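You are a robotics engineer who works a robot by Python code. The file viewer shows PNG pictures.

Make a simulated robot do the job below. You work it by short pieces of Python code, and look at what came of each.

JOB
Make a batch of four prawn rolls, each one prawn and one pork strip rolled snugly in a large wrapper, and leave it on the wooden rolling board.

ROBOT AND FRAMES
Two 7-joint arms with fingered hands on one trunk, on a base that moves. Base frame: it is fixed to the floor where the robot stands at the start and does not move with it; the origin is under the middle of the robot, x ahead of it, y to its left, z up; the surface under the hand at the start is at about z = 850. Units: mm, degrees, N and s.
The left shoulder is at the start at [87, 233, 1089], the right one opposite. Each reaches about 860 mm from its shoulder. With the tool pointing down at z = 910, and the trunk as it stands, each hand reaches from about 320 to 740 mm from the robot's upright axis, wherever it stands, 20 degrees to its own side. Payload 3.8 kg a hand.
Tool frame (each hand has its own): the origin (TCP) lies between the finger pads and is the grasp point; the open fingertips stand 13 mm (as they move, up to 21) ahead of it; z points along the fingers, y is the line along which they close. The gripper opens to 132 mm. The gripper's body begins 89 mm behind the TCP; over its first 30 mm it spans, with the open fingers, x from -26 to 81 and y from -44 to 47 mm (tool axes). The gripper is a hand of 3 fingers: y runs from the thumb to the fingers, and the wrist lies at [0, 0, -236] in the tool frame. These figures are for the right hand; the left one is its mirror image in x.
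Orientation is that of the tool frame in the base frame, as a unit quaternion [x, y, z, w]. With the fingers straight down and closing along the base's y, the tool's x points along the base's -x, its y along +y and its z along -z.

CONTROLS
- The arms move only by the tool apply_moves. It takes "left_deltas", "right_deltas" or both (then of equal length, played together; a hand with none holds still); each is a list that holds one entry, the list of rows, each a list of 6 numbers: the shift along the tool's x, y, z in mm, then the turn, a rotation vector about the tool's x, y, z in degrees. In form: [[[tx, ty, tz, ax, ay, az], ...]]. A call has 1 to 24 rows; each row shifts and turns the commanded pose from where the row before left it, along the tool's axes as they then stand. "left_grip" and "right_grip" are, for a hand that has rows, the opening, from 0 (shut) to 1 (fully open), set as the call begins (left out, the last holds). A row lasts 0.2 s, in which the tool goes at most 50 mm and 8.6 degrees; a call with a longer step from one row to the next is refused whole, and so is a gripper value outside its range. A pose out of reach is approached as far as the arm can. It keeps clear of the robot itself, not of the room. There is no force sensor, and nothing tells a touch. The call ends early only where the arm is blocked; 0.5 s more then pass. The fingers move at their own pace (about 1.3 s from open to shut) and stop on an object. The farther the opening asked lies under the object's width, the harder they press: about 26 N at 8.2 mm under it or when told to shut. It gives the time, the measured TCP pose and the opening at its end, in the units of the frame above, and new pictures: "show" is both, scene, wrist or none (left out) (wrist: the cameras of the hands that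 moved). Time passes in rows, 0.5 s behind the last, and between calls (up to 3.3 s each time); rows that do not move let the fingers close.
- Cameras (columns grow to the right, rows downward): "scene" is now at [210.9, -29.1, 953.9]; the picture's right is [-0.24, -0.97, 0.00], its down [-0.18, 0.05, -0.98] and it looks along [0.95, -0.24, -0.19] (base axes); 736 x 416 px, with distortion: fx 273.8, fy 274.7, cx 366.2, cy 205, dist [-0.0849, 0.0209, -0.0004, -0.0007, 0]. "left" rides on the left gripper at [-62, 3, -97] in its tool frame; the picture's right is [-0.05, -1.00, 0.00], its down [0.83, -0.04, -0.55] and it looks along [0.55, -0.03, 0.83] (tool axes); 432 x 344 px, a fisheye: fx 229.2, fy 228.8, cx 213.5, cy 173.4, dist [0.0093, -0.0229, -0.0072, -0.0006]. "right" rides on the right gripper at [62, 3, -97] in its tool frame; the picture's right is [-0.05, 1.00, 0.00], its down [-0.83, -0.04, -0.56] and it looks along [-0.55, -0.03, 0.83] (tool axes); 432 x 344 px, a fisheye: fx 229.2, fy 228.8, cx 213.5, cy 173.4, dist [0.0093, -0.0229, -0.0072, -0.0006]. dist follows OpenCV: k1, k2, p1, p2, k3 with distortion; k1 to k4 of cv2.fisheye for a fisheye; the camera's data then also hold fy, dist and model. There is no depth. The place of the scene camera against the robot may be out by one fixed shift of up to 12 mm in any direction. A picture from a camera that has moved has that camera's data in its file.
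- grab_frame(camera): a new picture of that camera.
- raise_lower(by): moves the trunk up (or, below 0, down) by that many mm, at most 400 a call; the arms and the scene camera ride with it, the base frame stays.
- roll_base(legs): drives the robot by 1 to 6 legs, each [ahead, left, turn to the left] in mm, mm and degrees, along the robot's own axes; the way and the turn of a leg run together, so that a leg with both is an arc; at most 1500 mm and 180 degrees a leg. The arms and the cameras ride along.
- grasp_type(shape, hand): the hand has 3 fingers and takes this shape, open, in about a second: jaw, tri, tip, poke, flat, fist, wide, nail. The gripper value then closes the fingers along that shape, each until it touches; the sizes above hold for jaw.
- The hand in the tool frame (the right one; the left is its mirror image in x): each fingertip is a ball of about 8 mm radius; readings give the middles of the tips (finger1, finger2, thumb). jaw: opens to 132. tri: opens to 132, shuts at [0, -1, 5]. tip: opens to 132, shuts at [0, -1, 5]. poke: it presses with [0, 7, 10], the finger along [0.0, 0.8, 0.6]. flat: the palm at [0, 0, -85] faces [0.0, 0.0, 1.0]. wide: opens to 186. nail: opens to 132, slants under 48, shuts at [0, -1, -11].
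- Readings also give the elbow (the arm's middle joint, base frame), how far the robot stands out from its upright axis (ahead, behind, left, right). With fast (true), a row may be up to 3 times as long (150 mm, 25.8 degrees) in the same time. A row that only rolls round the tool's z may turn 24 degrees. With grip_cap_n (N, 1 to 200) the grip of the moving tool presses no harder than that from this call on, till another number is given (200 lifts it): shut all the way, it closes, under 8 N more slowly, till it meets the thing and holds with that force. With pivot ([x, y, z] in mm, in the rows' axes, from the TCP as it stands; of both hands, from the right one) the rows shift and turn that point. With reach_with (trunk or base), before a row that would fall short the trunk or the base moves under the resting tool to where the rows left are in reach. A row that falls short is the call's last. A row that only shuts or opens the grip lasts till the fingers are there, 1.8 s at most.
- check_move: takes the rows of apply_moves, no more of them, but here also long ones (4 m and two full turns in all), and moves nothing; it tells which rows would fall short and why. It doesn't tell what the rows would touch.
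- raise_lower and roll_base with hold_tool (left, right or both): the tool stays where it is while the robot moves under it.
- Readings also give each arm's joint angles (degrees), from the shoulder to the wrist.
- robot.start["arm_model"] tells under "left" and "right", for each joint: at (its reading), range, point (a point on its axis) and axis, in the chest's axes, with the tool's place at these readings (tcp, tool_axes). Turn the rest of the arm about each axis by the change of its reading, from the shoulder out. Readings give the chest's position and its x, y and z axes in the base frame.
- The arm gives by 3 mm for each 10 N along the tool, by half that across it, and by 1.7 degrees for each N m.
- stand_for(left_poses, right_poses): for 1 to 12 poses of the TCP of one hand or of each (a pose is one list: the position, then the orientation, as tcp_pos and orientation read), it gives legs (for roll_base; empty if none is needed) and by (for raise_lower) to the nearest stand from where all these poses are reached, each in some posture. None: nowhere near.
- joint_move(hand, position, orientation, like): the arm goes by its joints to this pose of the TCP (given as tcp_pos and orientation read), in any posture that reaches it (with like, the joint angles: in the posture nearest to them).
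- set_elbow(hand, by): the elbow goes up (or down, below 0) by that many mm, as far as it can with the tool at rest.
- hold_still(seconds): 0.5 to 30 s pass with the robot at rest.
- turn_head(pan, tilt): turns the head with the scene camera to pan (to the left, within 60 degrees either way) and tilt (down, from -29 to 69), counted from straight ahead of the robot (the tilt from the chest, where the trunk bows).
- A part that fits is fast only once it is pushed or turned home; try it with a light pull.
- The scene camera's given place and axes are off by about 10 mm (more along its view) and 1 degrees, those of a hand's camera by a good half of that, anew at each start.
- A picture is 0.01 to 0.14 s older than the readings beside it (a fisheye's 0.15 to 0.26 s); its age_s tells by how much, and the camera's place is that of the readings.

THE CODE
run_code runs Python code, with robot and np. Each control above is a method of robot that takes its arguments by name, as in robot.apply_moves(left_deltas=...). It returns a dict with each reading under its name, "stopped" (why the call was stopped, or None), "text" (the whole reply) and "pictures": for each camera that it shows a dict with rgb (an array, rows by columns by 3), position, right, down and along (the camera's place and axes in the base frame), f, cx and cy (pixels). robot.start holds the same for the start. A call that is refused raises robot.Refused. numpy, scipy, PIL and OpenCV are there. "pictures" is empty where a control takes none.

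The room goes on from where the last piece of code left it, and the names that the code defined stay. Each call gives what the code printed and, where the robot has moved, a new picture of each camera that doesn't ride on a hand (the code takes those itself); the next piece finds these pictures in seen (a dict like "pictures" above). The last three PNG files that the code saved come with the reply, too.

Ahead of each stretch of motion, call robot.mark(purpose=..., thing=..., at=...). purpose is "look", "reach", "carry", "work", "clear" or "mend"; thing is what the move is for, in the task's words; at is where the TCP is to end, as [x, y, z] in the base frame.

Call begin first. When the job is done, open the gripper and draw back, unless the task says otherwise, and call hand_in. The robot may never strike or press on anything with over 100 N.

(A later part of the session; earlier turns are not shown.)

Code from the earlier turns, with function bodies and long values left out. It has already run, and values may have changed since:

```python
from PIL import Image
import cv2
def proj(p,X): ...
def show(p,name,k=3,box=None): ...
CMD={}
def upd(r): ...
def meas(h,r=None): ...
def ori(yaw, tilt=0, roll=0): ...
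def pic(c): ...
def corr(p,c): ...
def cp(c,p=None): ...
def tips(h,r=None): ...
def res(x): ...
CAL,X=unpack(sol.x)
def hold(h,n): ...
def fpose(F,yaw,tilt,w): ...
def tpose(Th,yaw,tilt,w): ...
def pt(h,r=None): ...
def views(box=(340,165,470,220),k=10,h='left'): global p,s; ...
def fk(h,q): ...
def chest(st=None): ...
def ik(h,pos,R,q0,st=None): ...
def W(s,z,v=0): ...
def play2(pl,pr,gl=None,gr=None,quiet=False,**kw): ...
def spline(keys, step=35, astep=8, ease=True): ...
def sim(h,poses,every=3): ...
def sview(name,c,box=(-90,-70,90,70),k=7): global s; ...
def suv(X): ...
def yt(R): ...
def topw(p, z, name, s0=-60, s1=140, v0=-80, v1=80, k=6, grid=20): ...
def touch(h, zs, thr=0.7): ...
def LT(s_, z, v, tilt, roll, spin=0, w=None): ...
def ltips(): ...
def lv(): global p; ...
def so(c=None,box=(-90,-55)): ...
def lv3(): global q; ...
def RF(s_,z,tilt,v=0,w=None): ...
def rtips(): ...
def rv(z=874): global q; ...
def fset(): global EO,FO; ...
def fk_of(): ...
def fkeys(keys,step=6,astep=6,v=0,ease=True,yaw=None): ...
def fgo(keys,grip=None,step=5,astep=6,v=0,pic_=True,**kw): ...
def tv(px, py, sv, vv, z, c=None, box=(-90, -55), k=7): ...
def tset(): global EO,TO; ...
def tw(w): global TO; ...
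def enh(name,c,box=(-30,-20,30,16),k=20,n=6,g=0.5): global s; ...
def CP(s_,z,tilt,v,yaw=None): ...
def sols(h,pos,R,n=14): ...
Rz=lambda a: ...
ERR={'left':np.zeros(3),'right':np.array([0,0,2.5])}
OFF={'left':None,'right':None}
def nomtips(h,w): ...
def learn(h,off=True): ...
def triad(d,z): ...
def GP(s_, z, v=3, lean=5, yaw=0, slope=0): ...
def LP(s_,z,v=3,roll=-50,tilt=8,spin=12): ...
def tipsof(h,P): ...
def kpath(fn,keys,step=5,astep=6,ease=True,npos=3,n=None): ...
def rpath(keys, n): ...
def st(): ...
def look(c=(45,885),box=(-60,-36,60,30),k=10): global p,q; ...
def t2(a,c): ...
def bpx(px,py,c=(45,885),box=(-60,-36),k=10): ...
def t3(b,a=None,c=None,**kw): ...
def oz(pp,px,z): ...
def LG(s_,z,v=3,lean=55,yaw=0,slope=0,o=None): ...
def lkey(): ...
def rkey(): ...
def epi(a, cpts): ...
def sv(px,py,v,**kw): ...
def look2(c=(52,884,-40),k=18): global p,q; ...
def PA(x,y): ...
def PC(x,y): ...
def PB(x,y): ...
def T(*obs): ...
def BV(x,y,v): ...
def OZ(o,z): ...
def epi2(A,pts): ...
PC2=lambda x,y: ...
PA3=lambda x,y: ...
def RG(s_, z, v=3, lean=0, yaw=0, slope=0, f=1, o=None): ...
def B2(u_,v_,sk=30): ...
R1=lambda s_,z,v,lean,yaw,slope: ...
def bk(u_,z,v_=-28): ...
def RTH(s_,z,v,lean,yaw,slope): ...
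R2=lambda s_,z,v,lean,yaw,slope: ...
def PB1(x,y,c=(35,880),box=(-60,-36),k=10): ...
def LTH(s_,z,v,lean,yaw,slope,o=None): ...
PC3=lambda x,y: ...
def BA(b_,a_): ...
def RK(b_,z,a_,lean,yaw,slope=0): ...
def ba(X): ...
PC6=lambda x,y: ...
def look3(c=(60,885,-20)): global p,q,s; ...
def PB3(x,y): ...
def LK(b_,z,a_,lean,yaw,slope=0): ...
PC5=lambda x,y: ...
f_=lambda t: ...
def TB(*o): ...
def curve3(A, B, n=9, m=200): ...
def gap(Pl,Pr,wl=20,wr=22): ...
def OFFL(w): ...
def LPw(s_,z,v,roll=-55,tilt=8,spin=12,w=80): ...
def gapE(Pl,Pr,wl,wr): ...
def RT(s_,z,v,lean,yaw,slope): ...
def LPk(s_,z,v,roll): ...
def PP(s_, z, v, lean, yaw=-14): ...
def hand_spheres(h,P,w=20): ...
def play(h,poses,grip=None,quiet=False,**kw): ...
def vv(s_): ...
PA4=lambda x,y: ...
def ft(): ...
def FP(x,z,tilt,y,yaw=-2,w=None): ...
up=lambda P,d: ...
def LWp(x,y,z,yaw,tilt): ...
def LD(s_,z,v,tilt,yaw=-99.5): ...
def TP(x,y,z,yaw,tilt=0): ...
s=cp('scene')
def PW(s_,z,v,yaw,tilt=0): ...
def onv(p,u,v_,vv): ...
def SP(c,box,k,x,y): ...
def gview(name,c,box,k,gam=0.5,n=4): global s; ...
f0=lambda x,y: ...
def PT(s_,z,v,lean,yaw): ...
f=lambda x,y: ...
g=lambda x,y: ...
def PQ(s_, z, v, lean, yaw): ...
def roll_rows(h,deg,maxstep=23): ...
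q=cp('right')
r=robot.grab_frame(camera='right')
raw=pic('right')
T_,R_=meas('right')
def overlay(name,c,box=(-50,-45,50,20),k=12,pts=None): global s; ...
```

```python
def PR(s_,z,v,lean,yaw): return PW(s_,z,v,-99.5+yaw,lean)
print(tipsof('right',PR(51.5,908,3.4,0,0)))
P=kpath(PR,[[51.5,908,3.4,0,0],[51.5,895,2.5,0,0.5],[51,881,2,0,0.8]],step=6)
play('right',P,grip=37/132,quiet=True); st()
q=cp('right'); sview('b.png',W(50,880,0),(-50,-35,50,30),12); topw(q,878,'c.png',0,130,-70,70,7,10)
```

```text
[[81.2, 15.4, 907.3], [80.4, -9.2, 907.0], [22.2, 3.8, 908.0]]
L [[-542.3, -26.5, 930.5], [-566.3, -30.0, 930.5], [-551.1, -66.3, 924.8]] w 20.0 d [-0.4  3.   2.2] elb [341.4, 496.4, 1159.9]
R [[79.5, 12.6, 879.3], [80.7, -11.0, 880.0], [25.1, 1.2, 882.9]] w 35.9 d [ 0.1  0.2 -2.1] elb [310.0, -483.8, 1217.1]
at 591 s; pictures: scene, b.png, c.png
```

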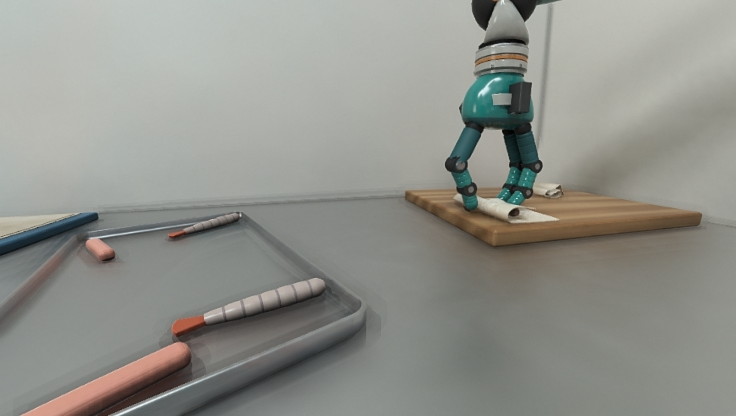

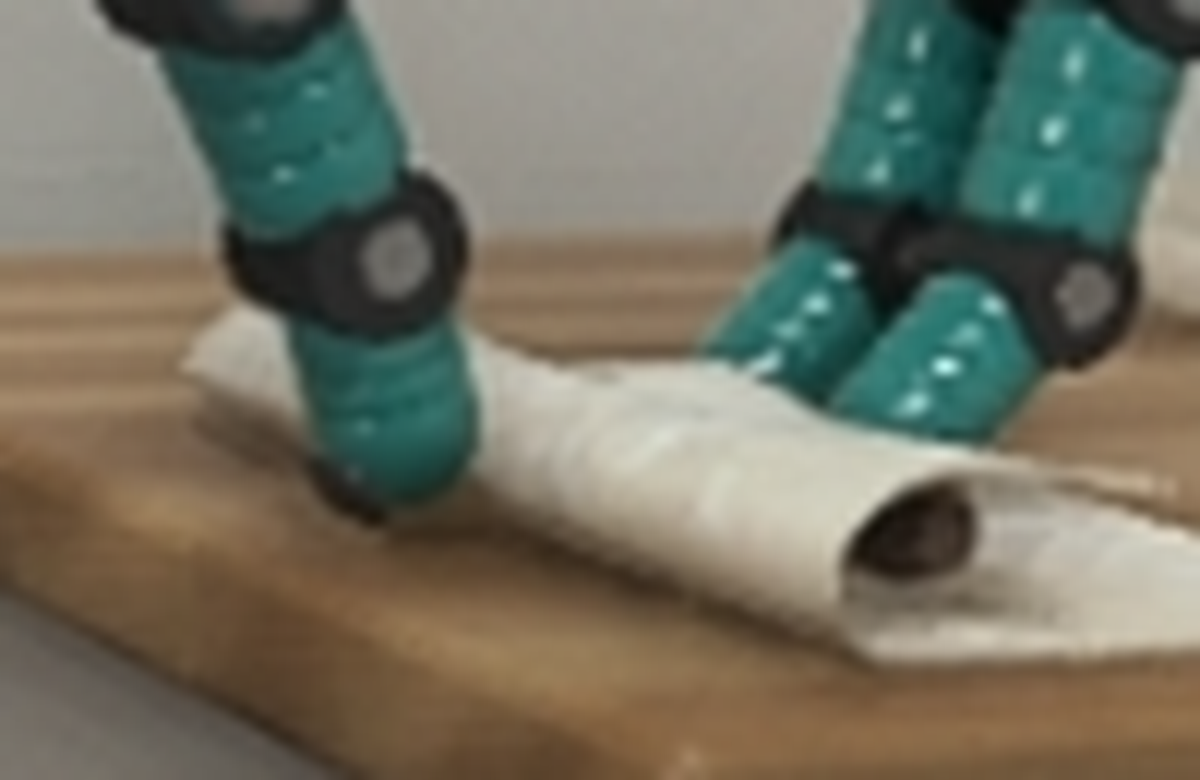

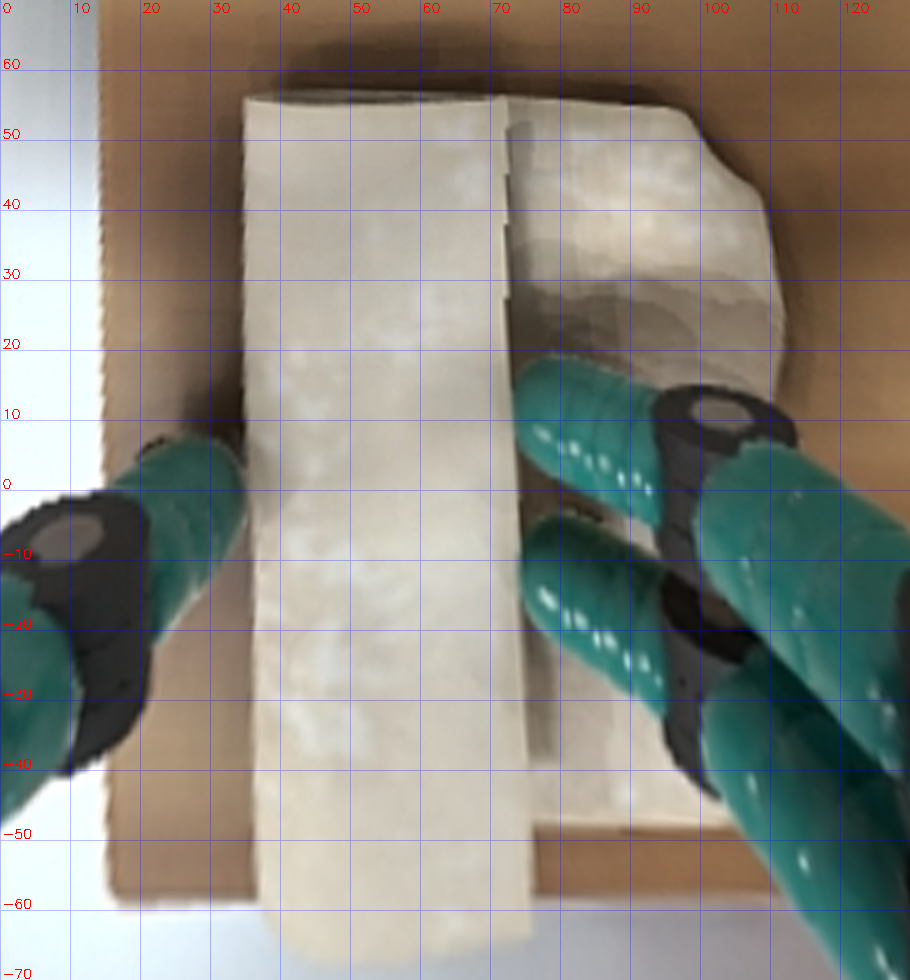

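```python
learn('right')
def PF(s_,z,v,lean,yaw):   # middle of the two fingertips, hand reversed
    R=ori(-99.5+yaw,lean); return (W(s_,z,v)+ERR['right']-R.apply((OFF['right'][0]+OFF['right'][1])/2),R)
print(tipsof('right',PF(80.1,879.7,0.8,0,0.8)))
robot.mark(purpose="mend",thing="wrapper flap",at=W(48,886,1).tolist())
P=kpath(PF,[[80.1,879.7,0.8,0,0.8],[80.3,888,0.8,1,0.8],[78,895,0.8,2,0.8],[75,893,0.8,2,0.8],[75.3,887,0.8,2,0.8],[75.8,880.8,0.8,2,0.8]],step=4.5)
play('right',P,quiet=True); st()
q=cp('right'); sview('b.png',W(50,880,0),(-50,-35,50,30),12); topw(q,878,'c.png',0,130,-70,70,7,10)
```

```text
[[79.5, 12.6, 879.4], [80.7, -11.0, 880.0], [25.1, 1.0, 882.8]]
L [[-542.3, -26.4, 930.5], [-566.3, -29.9, 930.5], [-551.2, -66.2, 924.8]] w 20.0 d [-0.5  3.   2.2] elb [341.4, 496.4, 1159.9]
R [[72.9, 14.5, 880.9], [74.1, -9.1, 881.6], [18.5, 3.1, 882.6]] w 36.3 d [-2.2 -1.8 -2.7] elb [317.7, -474.5, 1220.8]
at 593 s; pictures: scene, b.png, c.png
```

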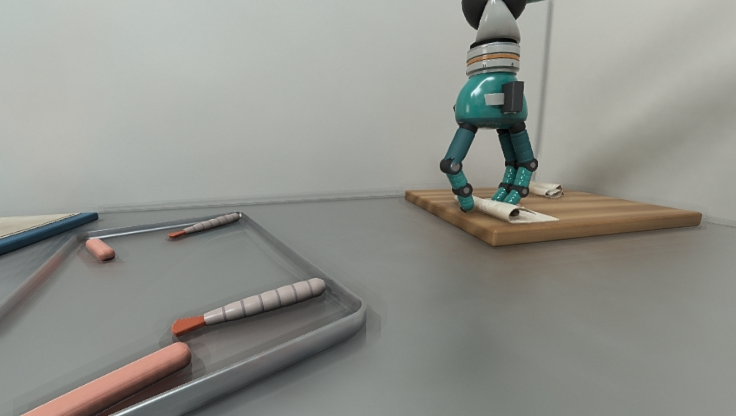

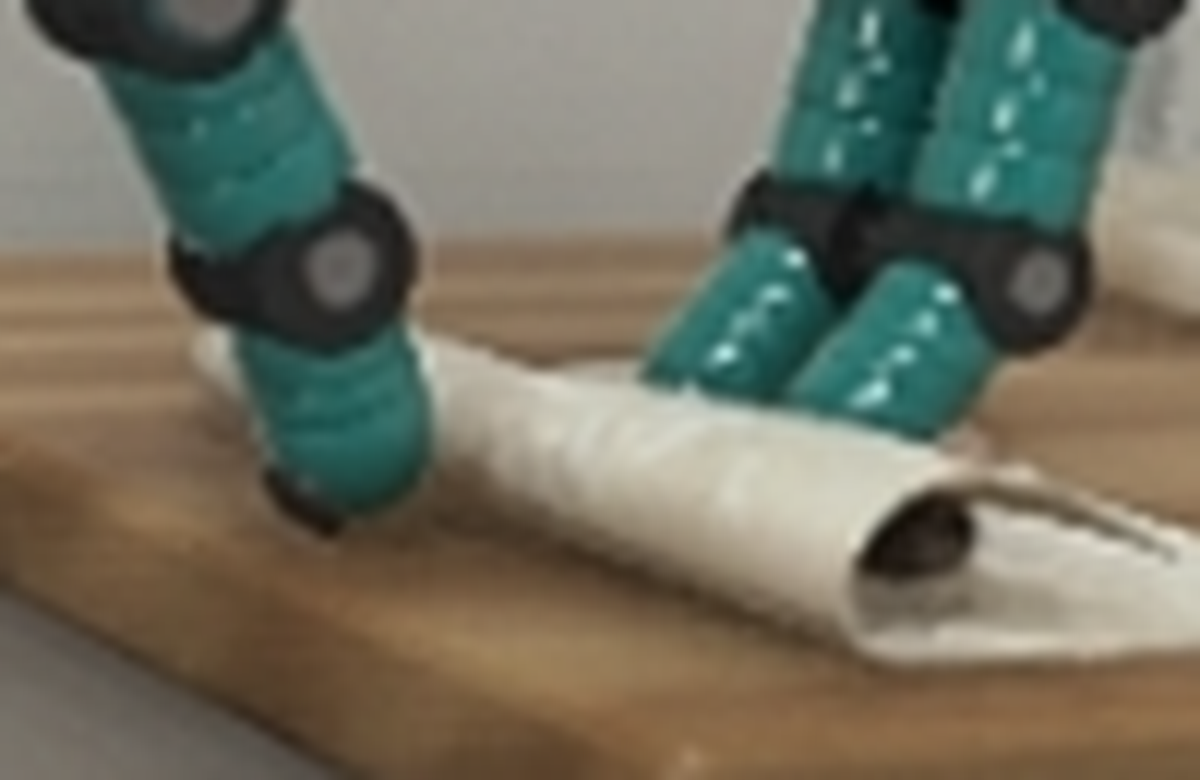

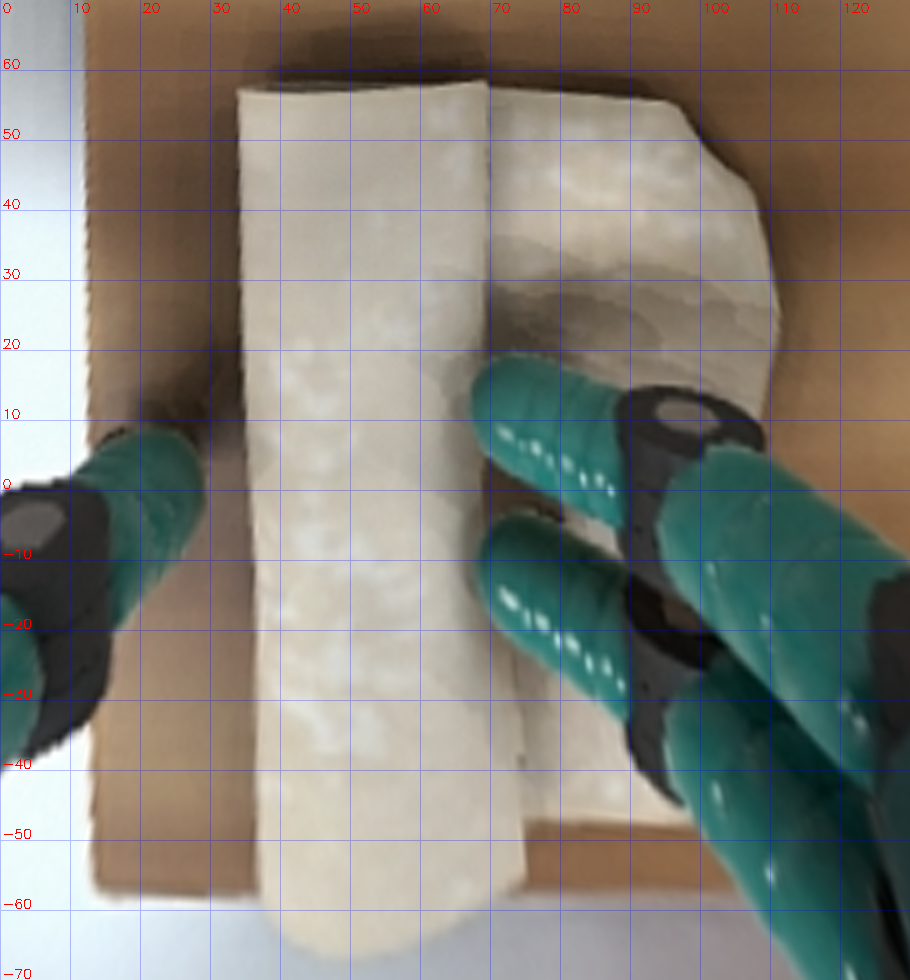

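```python
learn('right')
robot.mark(purpose="work",thing="half-rolled wrapper",at=W(48,886,2).tolist())
print(tipsof('right',PR(46,882,2.9,2,0.8)))
P=kpath(PR,[[46,882,2.9,2,0.8],[48.5,881.6,2.5,1,0.8]],n=4)
play('right',P,grip=22/132,grip_cap_n=2.5,quiet=True); st()
q=cp('right'); sview('b.png',W(50,880,0),(-50,-35,50,30),12); topw(q,878,'c.png',0,130,-70,70,7,10)
```

```text
[[72.3, 14.7, 880.7], [73.5, -8.9, 881.5], [17.9, 3.1, 882.2]]
L [[-542.3, -26.5, 930.5], [-566.3, -30.0, 930.5], [-551.1, -66.3, 924.8]] w 20.0 d [-0.4  3.   2.2] elb [341.4, 496.4, 1159.9]
R [[69.3, 13.3, 881.0], [69.9, -11.4, 881.4], [29.8, 0.4, 880.3]] w 24.0 d [ 0.4 -0.4 -1.8] elb [312.9, -480.1, 1222.1]
at 595 s; pictures: scene, b.png, c.png
```

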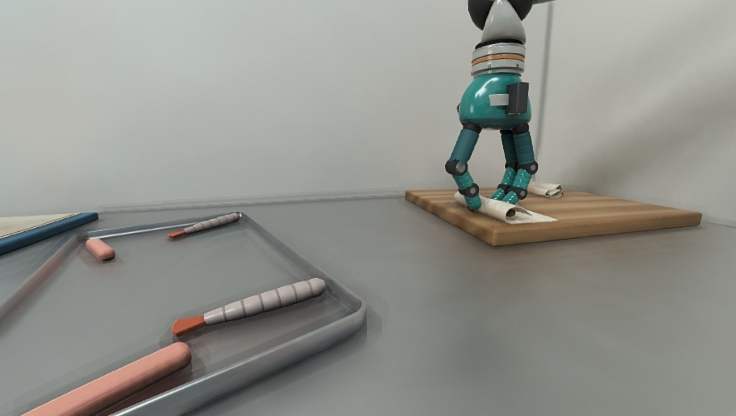

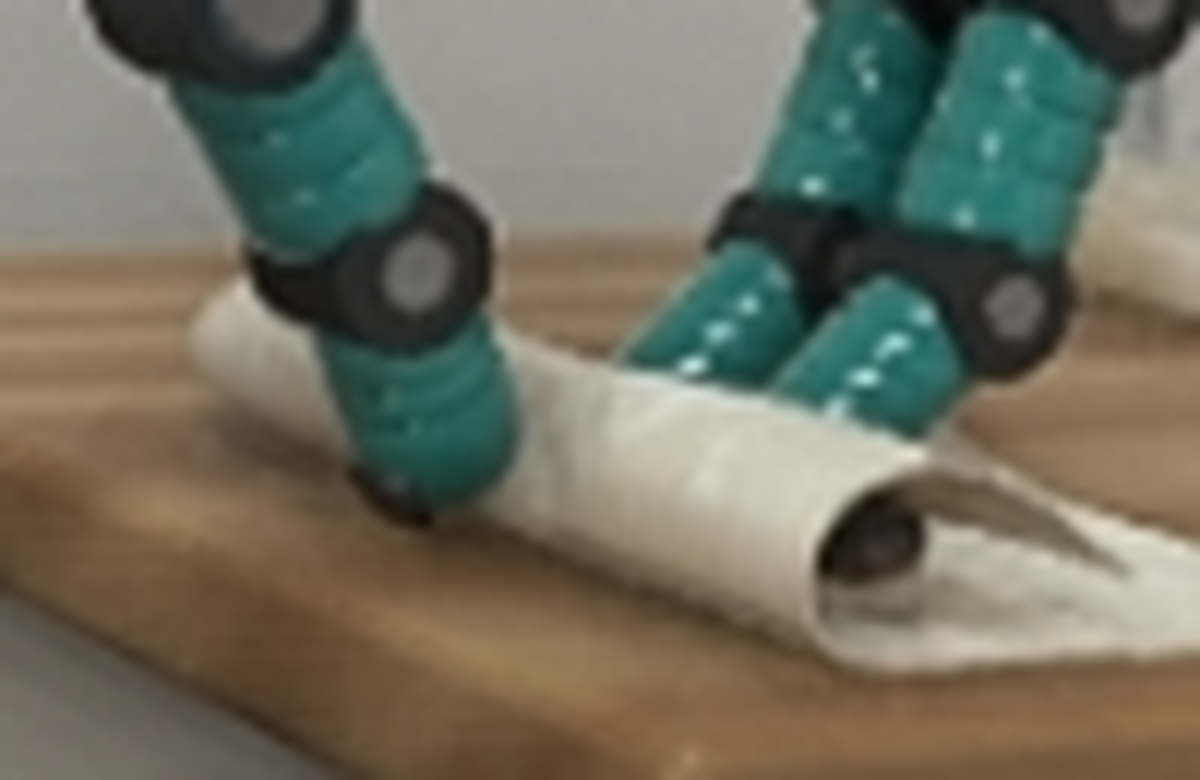

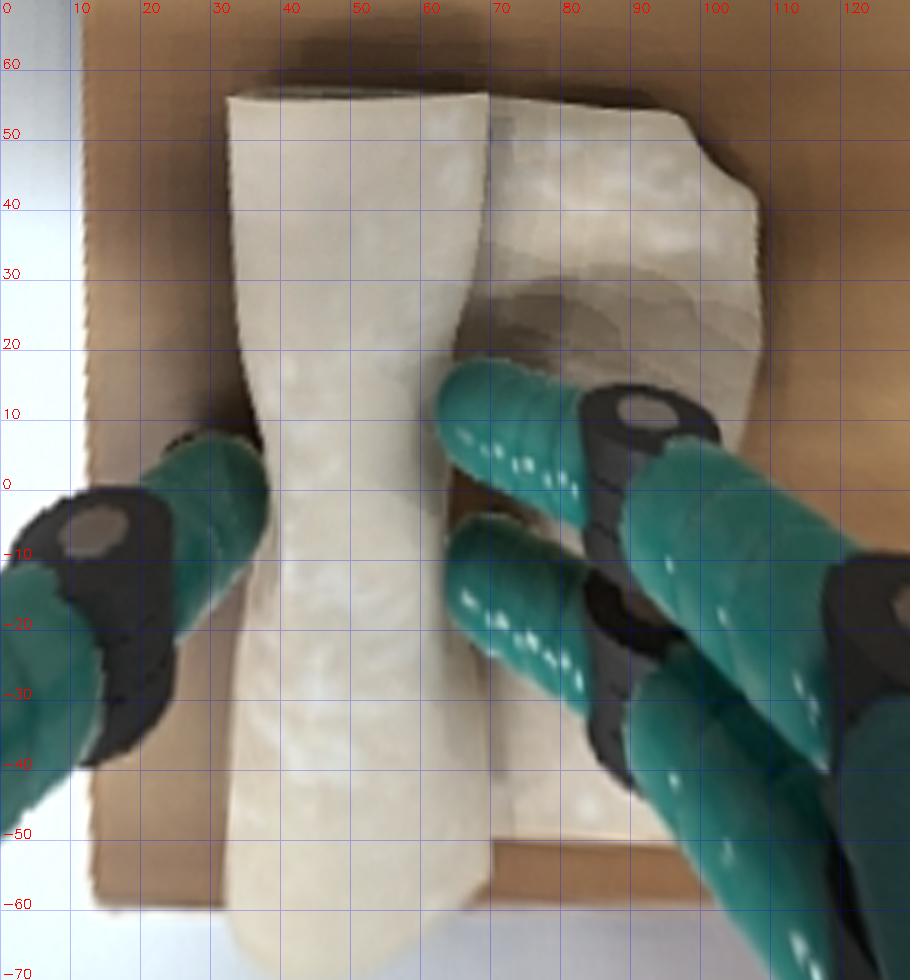

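```python
play('right',roll_rows('right',-181,14)); st()
q=cp('right'); sview('b.png',W(35,880,0),(-50,-35,50,30),12); topw(q,872,'c.png',-40,100,-70,70,7,10)
```

```text
t=598.7 stopped=None
 right: [ 548.9 -324.4  885.1] cmd-meas [-0.1 -1.7 -1.7] dR 0.4 w=24.7 J=[131.7, 83.8, -107.2, 107.3, 105.5, -75.1, -40.6] elb=[312.8, -492.8, 1188.2]
L [[-542.4, -26.5, 930.4], [-566.4, -30.0, 930.4], [-551.2, -66.3, 924.7]] w 20.0 d [-0.4  2.9  2.3] elb [345.5, 495.8, 1156.2]
R [[30.9, -13.0, 880.3], [29.9, 11.7, 881.0], [70.2, 0.8, 880.6]] w 24.7 d [-0.1 -1.7 -1.7] elb [312.8, -492.8, 1188.2]
at 599 s; pictures: scene, b.png, c.png
```

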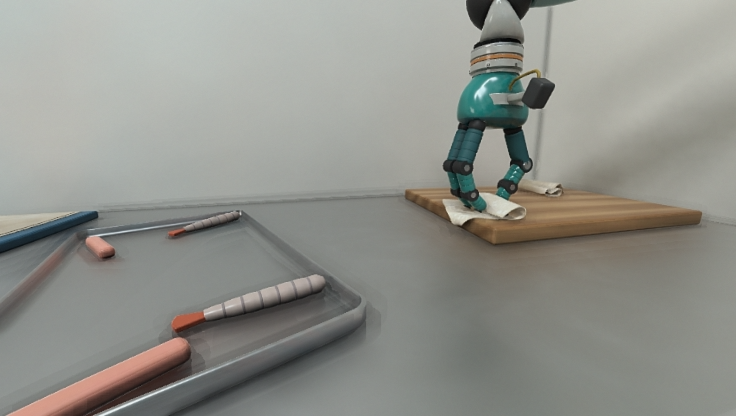

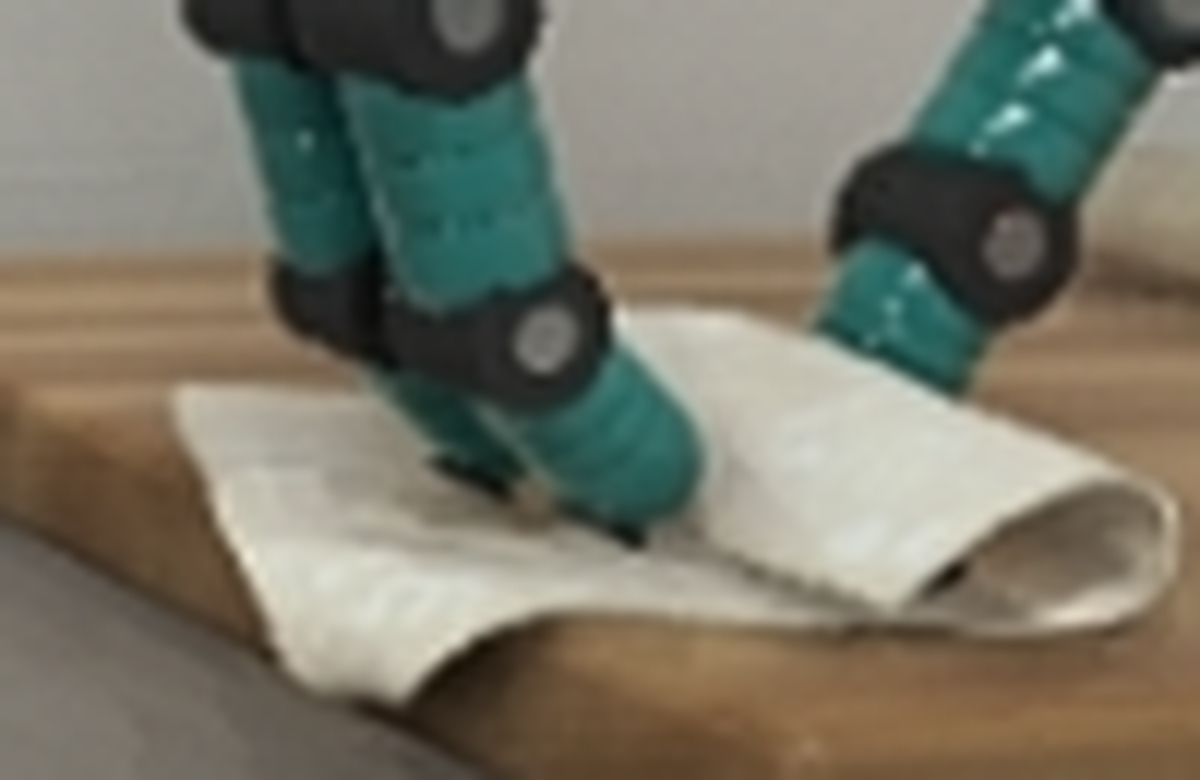

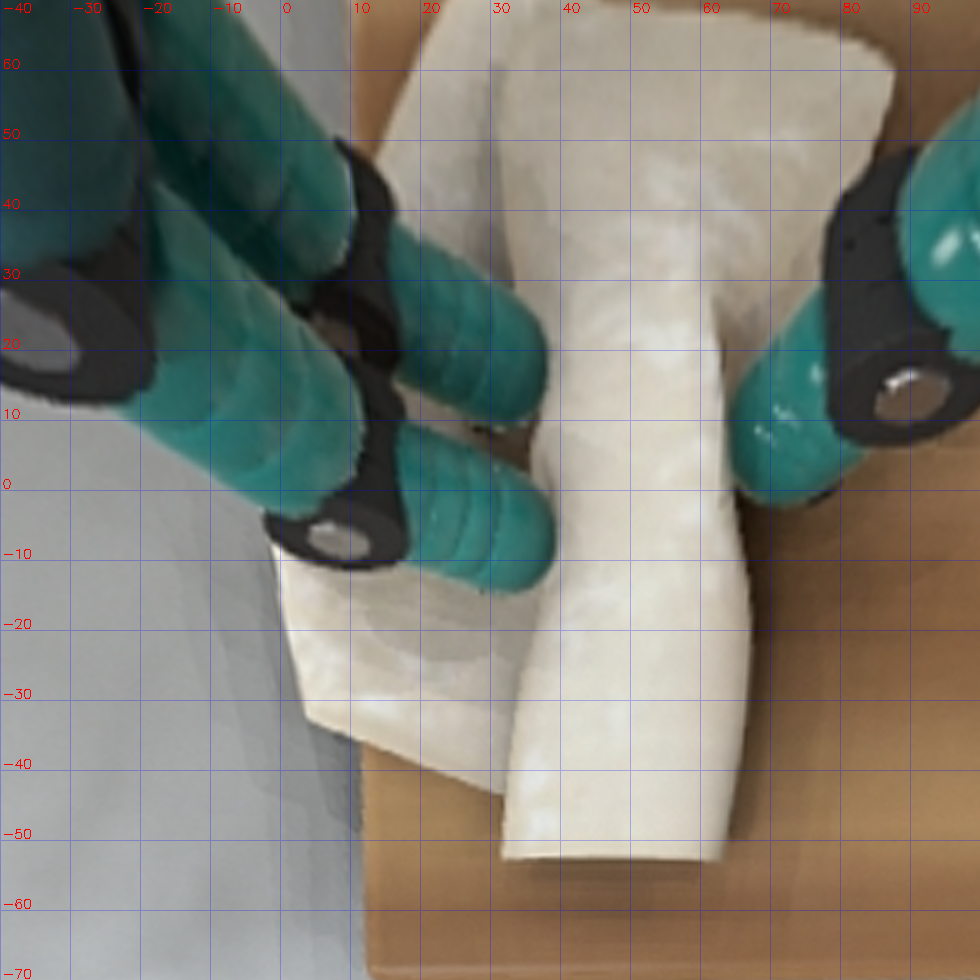

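```python
play('right',roll_rows('right',-20,8),quiet=True)
q=cp('right'); topw(q,872,'a.png',-40,100,-70,80,7,10)
play('right',roll_rows('right',19,8),quiet=True); st()
q=cp('right'); sview('b.png',W(35,880,0),(-50,-35,50,30),12); topw(q,872,'c.png',-40,100,-70,80,7,10)
```

```text
L [[-542.3, -26.5, 930.6], [-566.3, -30.0, 930.6], [-551.1, -66.3, 924.9]] w 20.0 d [-0.4  3.   2.1] elb [341.5, 497.1, 1161.1]
R [[32.4, -12.1, 879.9], [29.8, 11.0, 881.3], [70.4, 0.7, 881.0]] w 24.7 d [ 0.3 -1.6 -2. ] elb [315.8, -490.2, 1192.1]
at 601 s; pictures: scene, a.png, b.png, c.png
```

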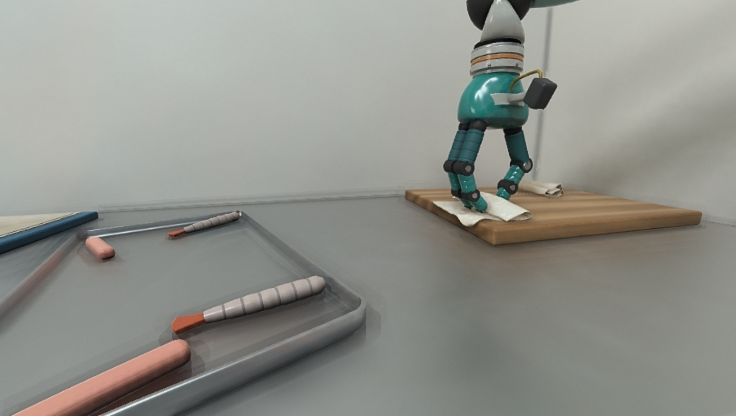

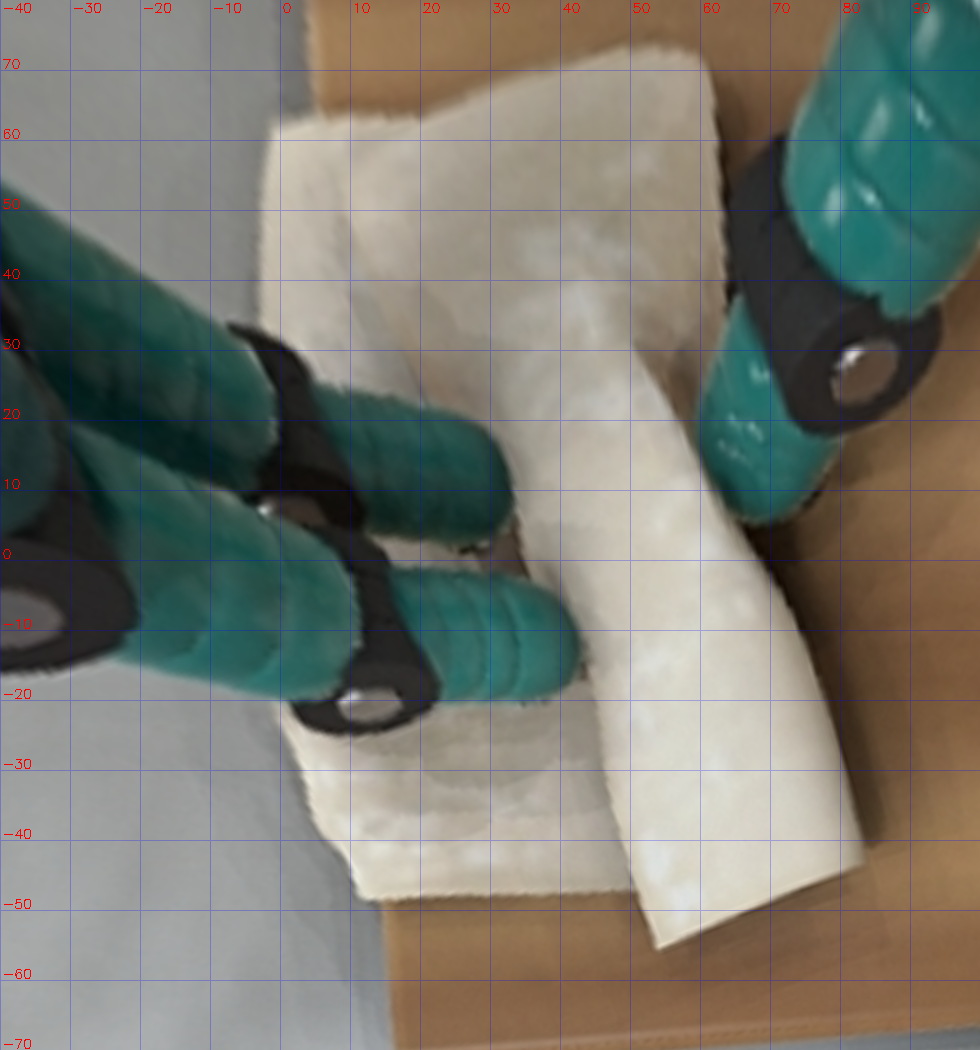

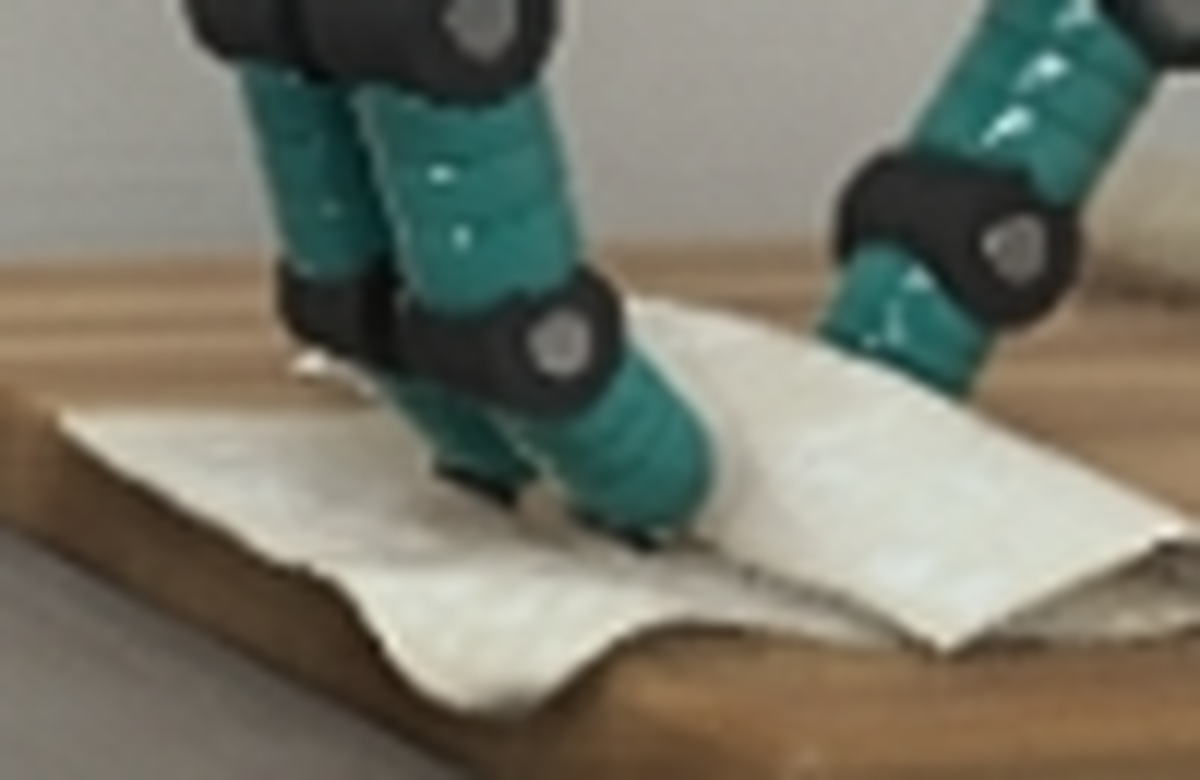

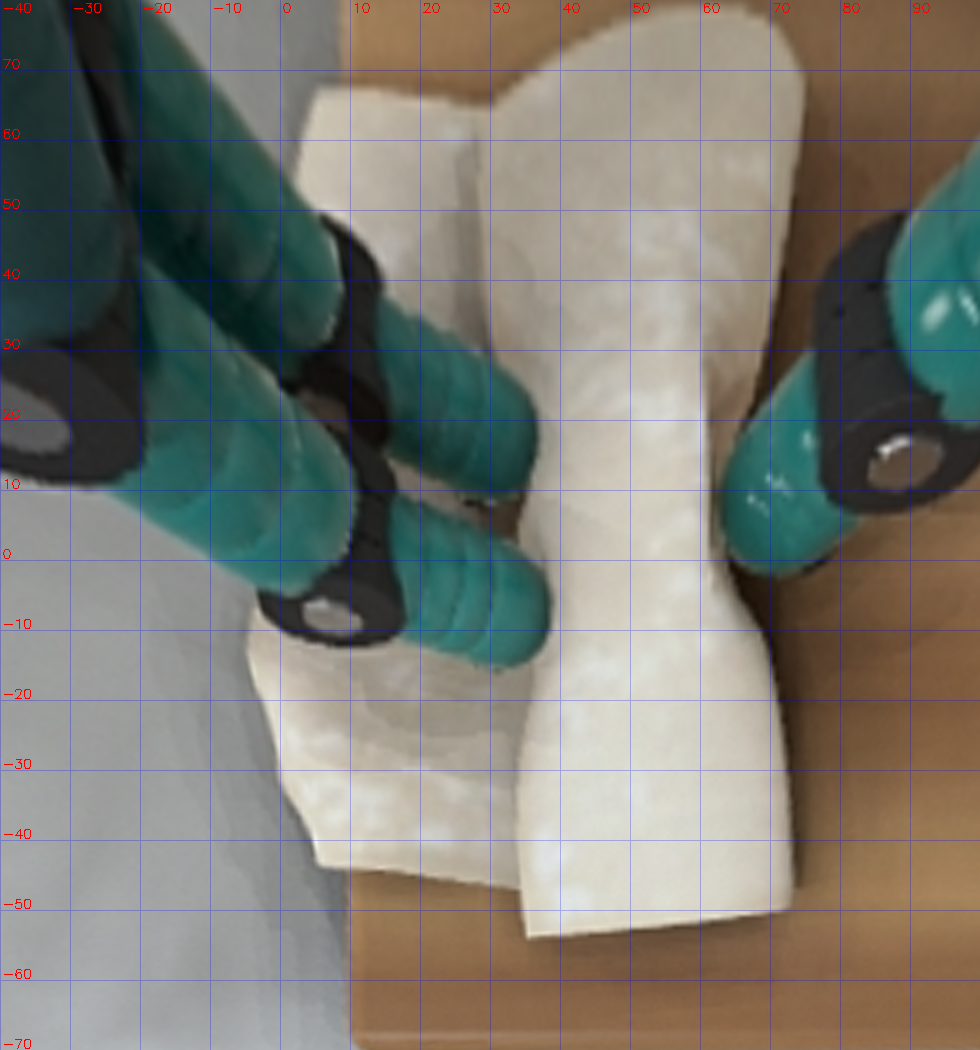

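```python
learn('right')
k=[50.7,880.8,0.2,0,0.8]; print(tipsof('right',PP(*k)), (PP(*k)[1].inv()*CMD['right'][1]).as_rotvec(degrees=True))
P=kpath(PP,[[50.7,880.8,0.2,0,2.5],[38,881,0,0,10]],step=4,astep=4)
play('right',P,quiet=True)
q=cp('right'); topw(q,872,'a.png',-40,100,-70,80,7,10)
P=kpath(PP,[[38,881,0,0,10],[47,881,0,0,1]],step=4,astep=4)
play('right',P,quiet=True); st()
q=cp('right'); sview('b.png',W(35,880,0),(-50,-35,50,30),12); topw(q,872,'c.png',-40,100,-70,80,7,10)
```

```text
[[32.7, -11.5, 880.0], [30.9, 11.7, 881.4], [71.1, 0.1, 880.6]] [ 1.  0. -2.]
L [[-542.5, -26.5, 930.4], [-566.5, -30.0, 930.4], [-551.3, -66.3, 924.7]] w 20.0 d [-0.4  2.8  2.3] elb [343.5, 499.2, 1157.4]
R [[29.2, -11.3, 881.3], [27.5, 11.9, 882.7], [67.6, 0.2, 881.7]] w 24.3 d [-0.  -1.3 -3. ] elb [312.1, -492.1, 1194.7]
at 603 s; pictures: scene, a.png, b.png, c.png
```

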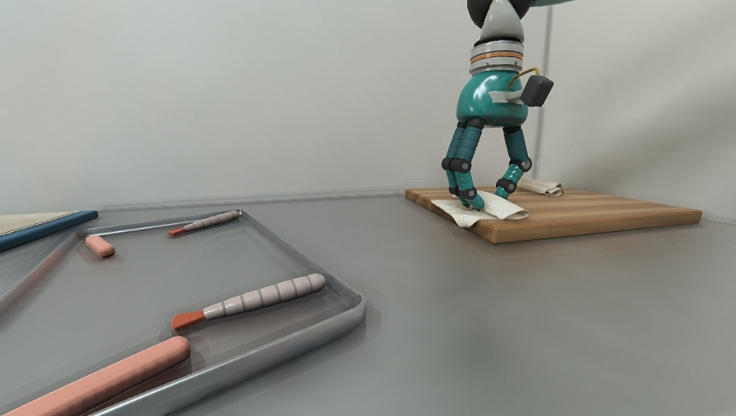

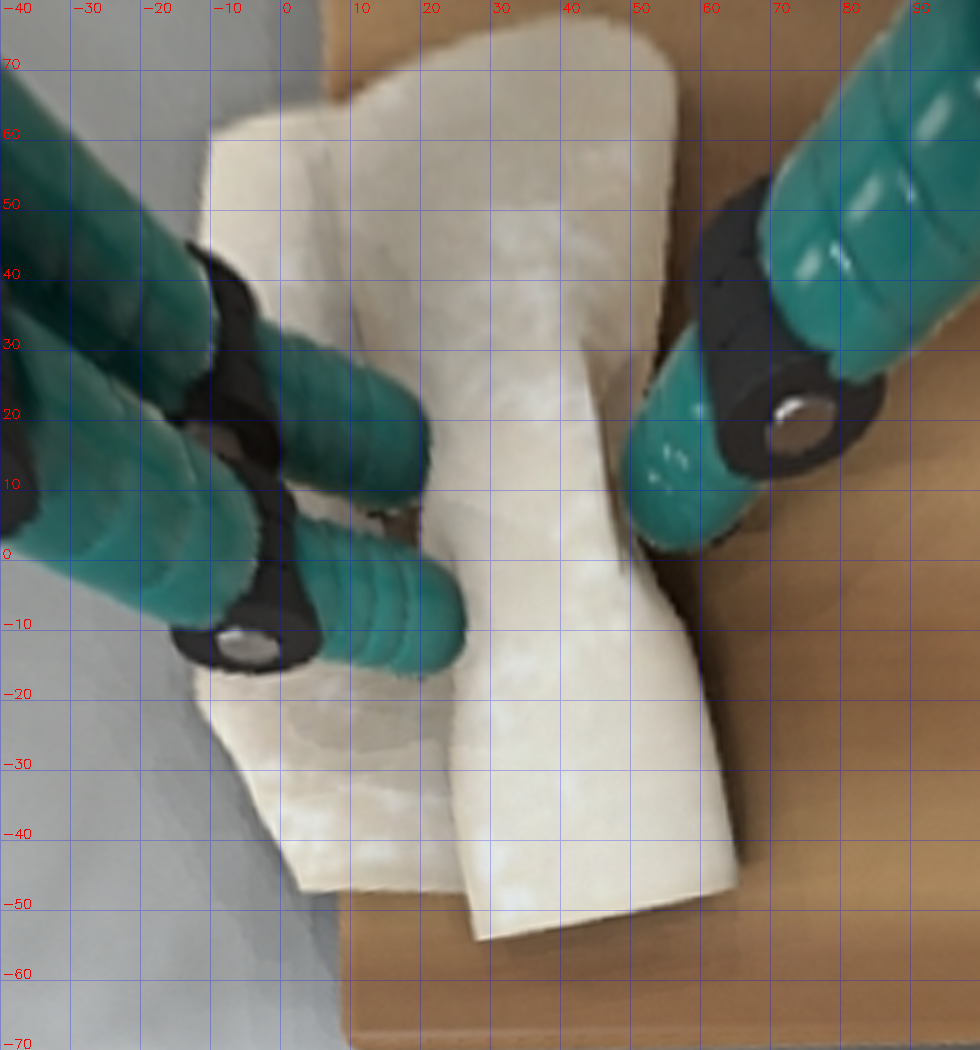

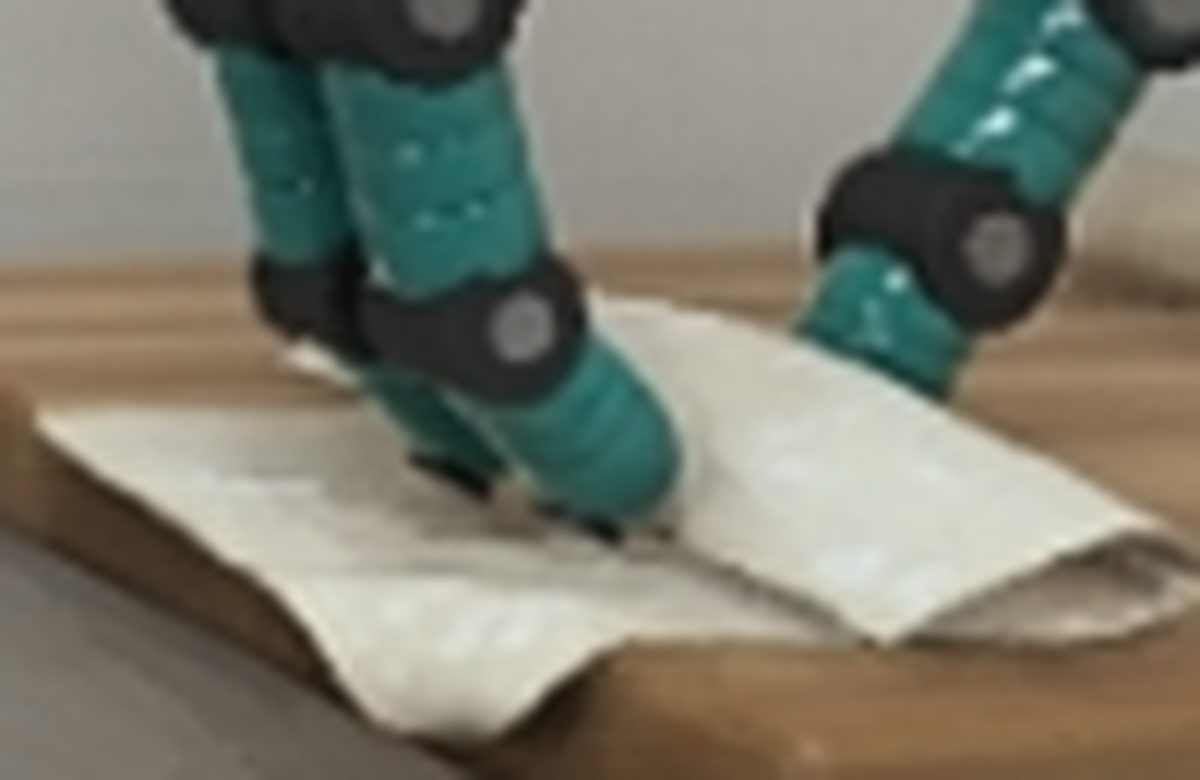

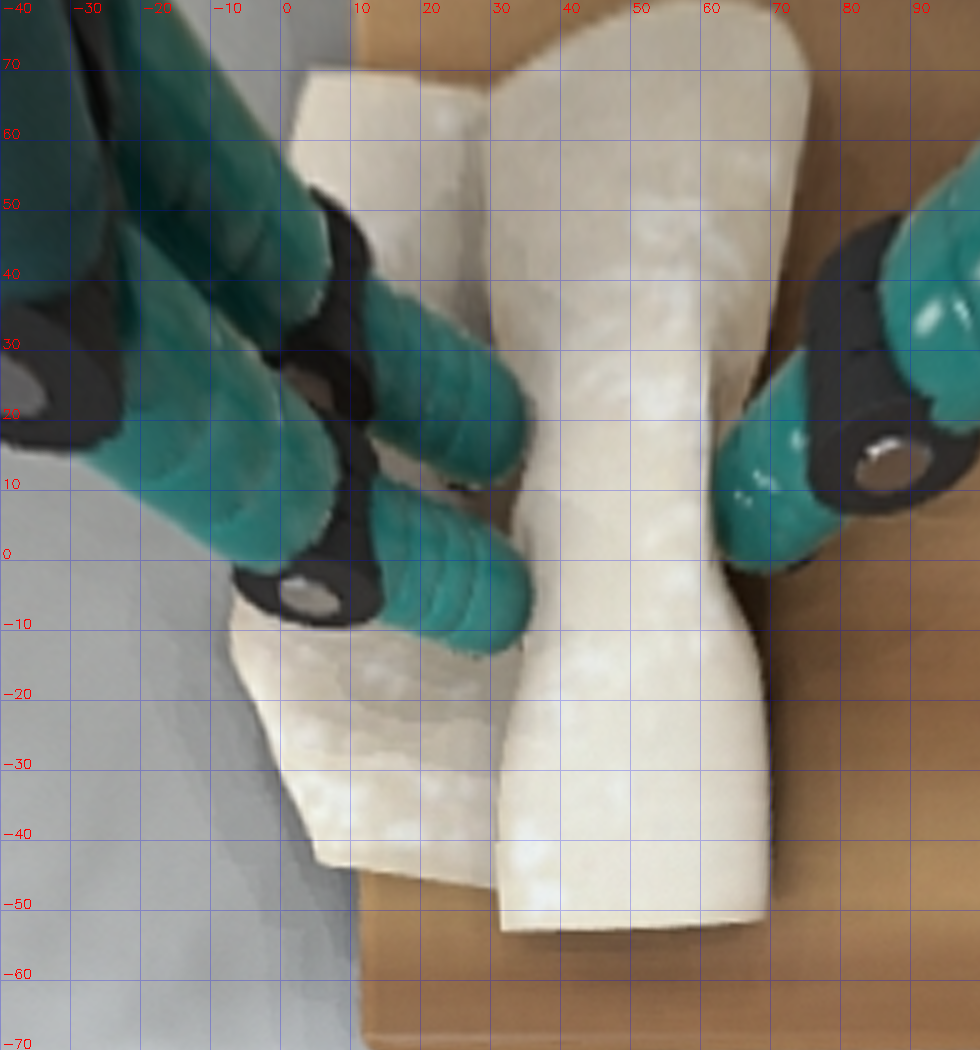

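```python
learn('right',False)
robot.mark(purpose="clear",thing="half-rolled wrapper",at=W(40,905,2).tolist())
play('right',[PP(47,882.3,0.2,0,1),PP(45,883.5,0.3,0,1)],grip=44/132,grip_cap_n=200,quiet=True)
robot.mark(purpose="reach",thing="wrapper tail",at=W(-3,880,5).tolist())
P=kpath(PP,[[45,883.5,0.3,0,1],[43,897,0.5,0,0],[36,907,1,-4,-1]],step=9,astep=7,ease=False)
play('right',P,quiet=True)
q=cp('right'); topw(q,878,'a.png',-40,100,-70,80,7,10)
P=kpath(PP,[[36,907,1,-4,-1],[10,909,3,-18,-3],[-14,893,4,-31,-5]],step=12,astep=7)
play('right',P,grip=21/132,quiet=True); learn('right'); st()
q=cp('right'); sview('b.png',W(20,875,0),(-50,-35,50,30),12); show(q,'c.png',4,(90,40,330,260))
```

```text
L [[-542.3, -26.5, 930.6], [-566.3, -30.0, 930.6], [-551.1, -66.3, 924.9]] w 20.0 d [-0.4  3.   2.1] elb [343.5, 499.2, 1157.4]
R [[-29.6, -4.5, 881.8], [-27.3, 18.7, 881.6], [3.0, 4.8, 902.1]] w 21.2 d [-1.8  0.7 -2.6] elb [415.3, -355.3, 1210.0]
at 608 s; pictures: scene, a.png, b.png, c.png
```

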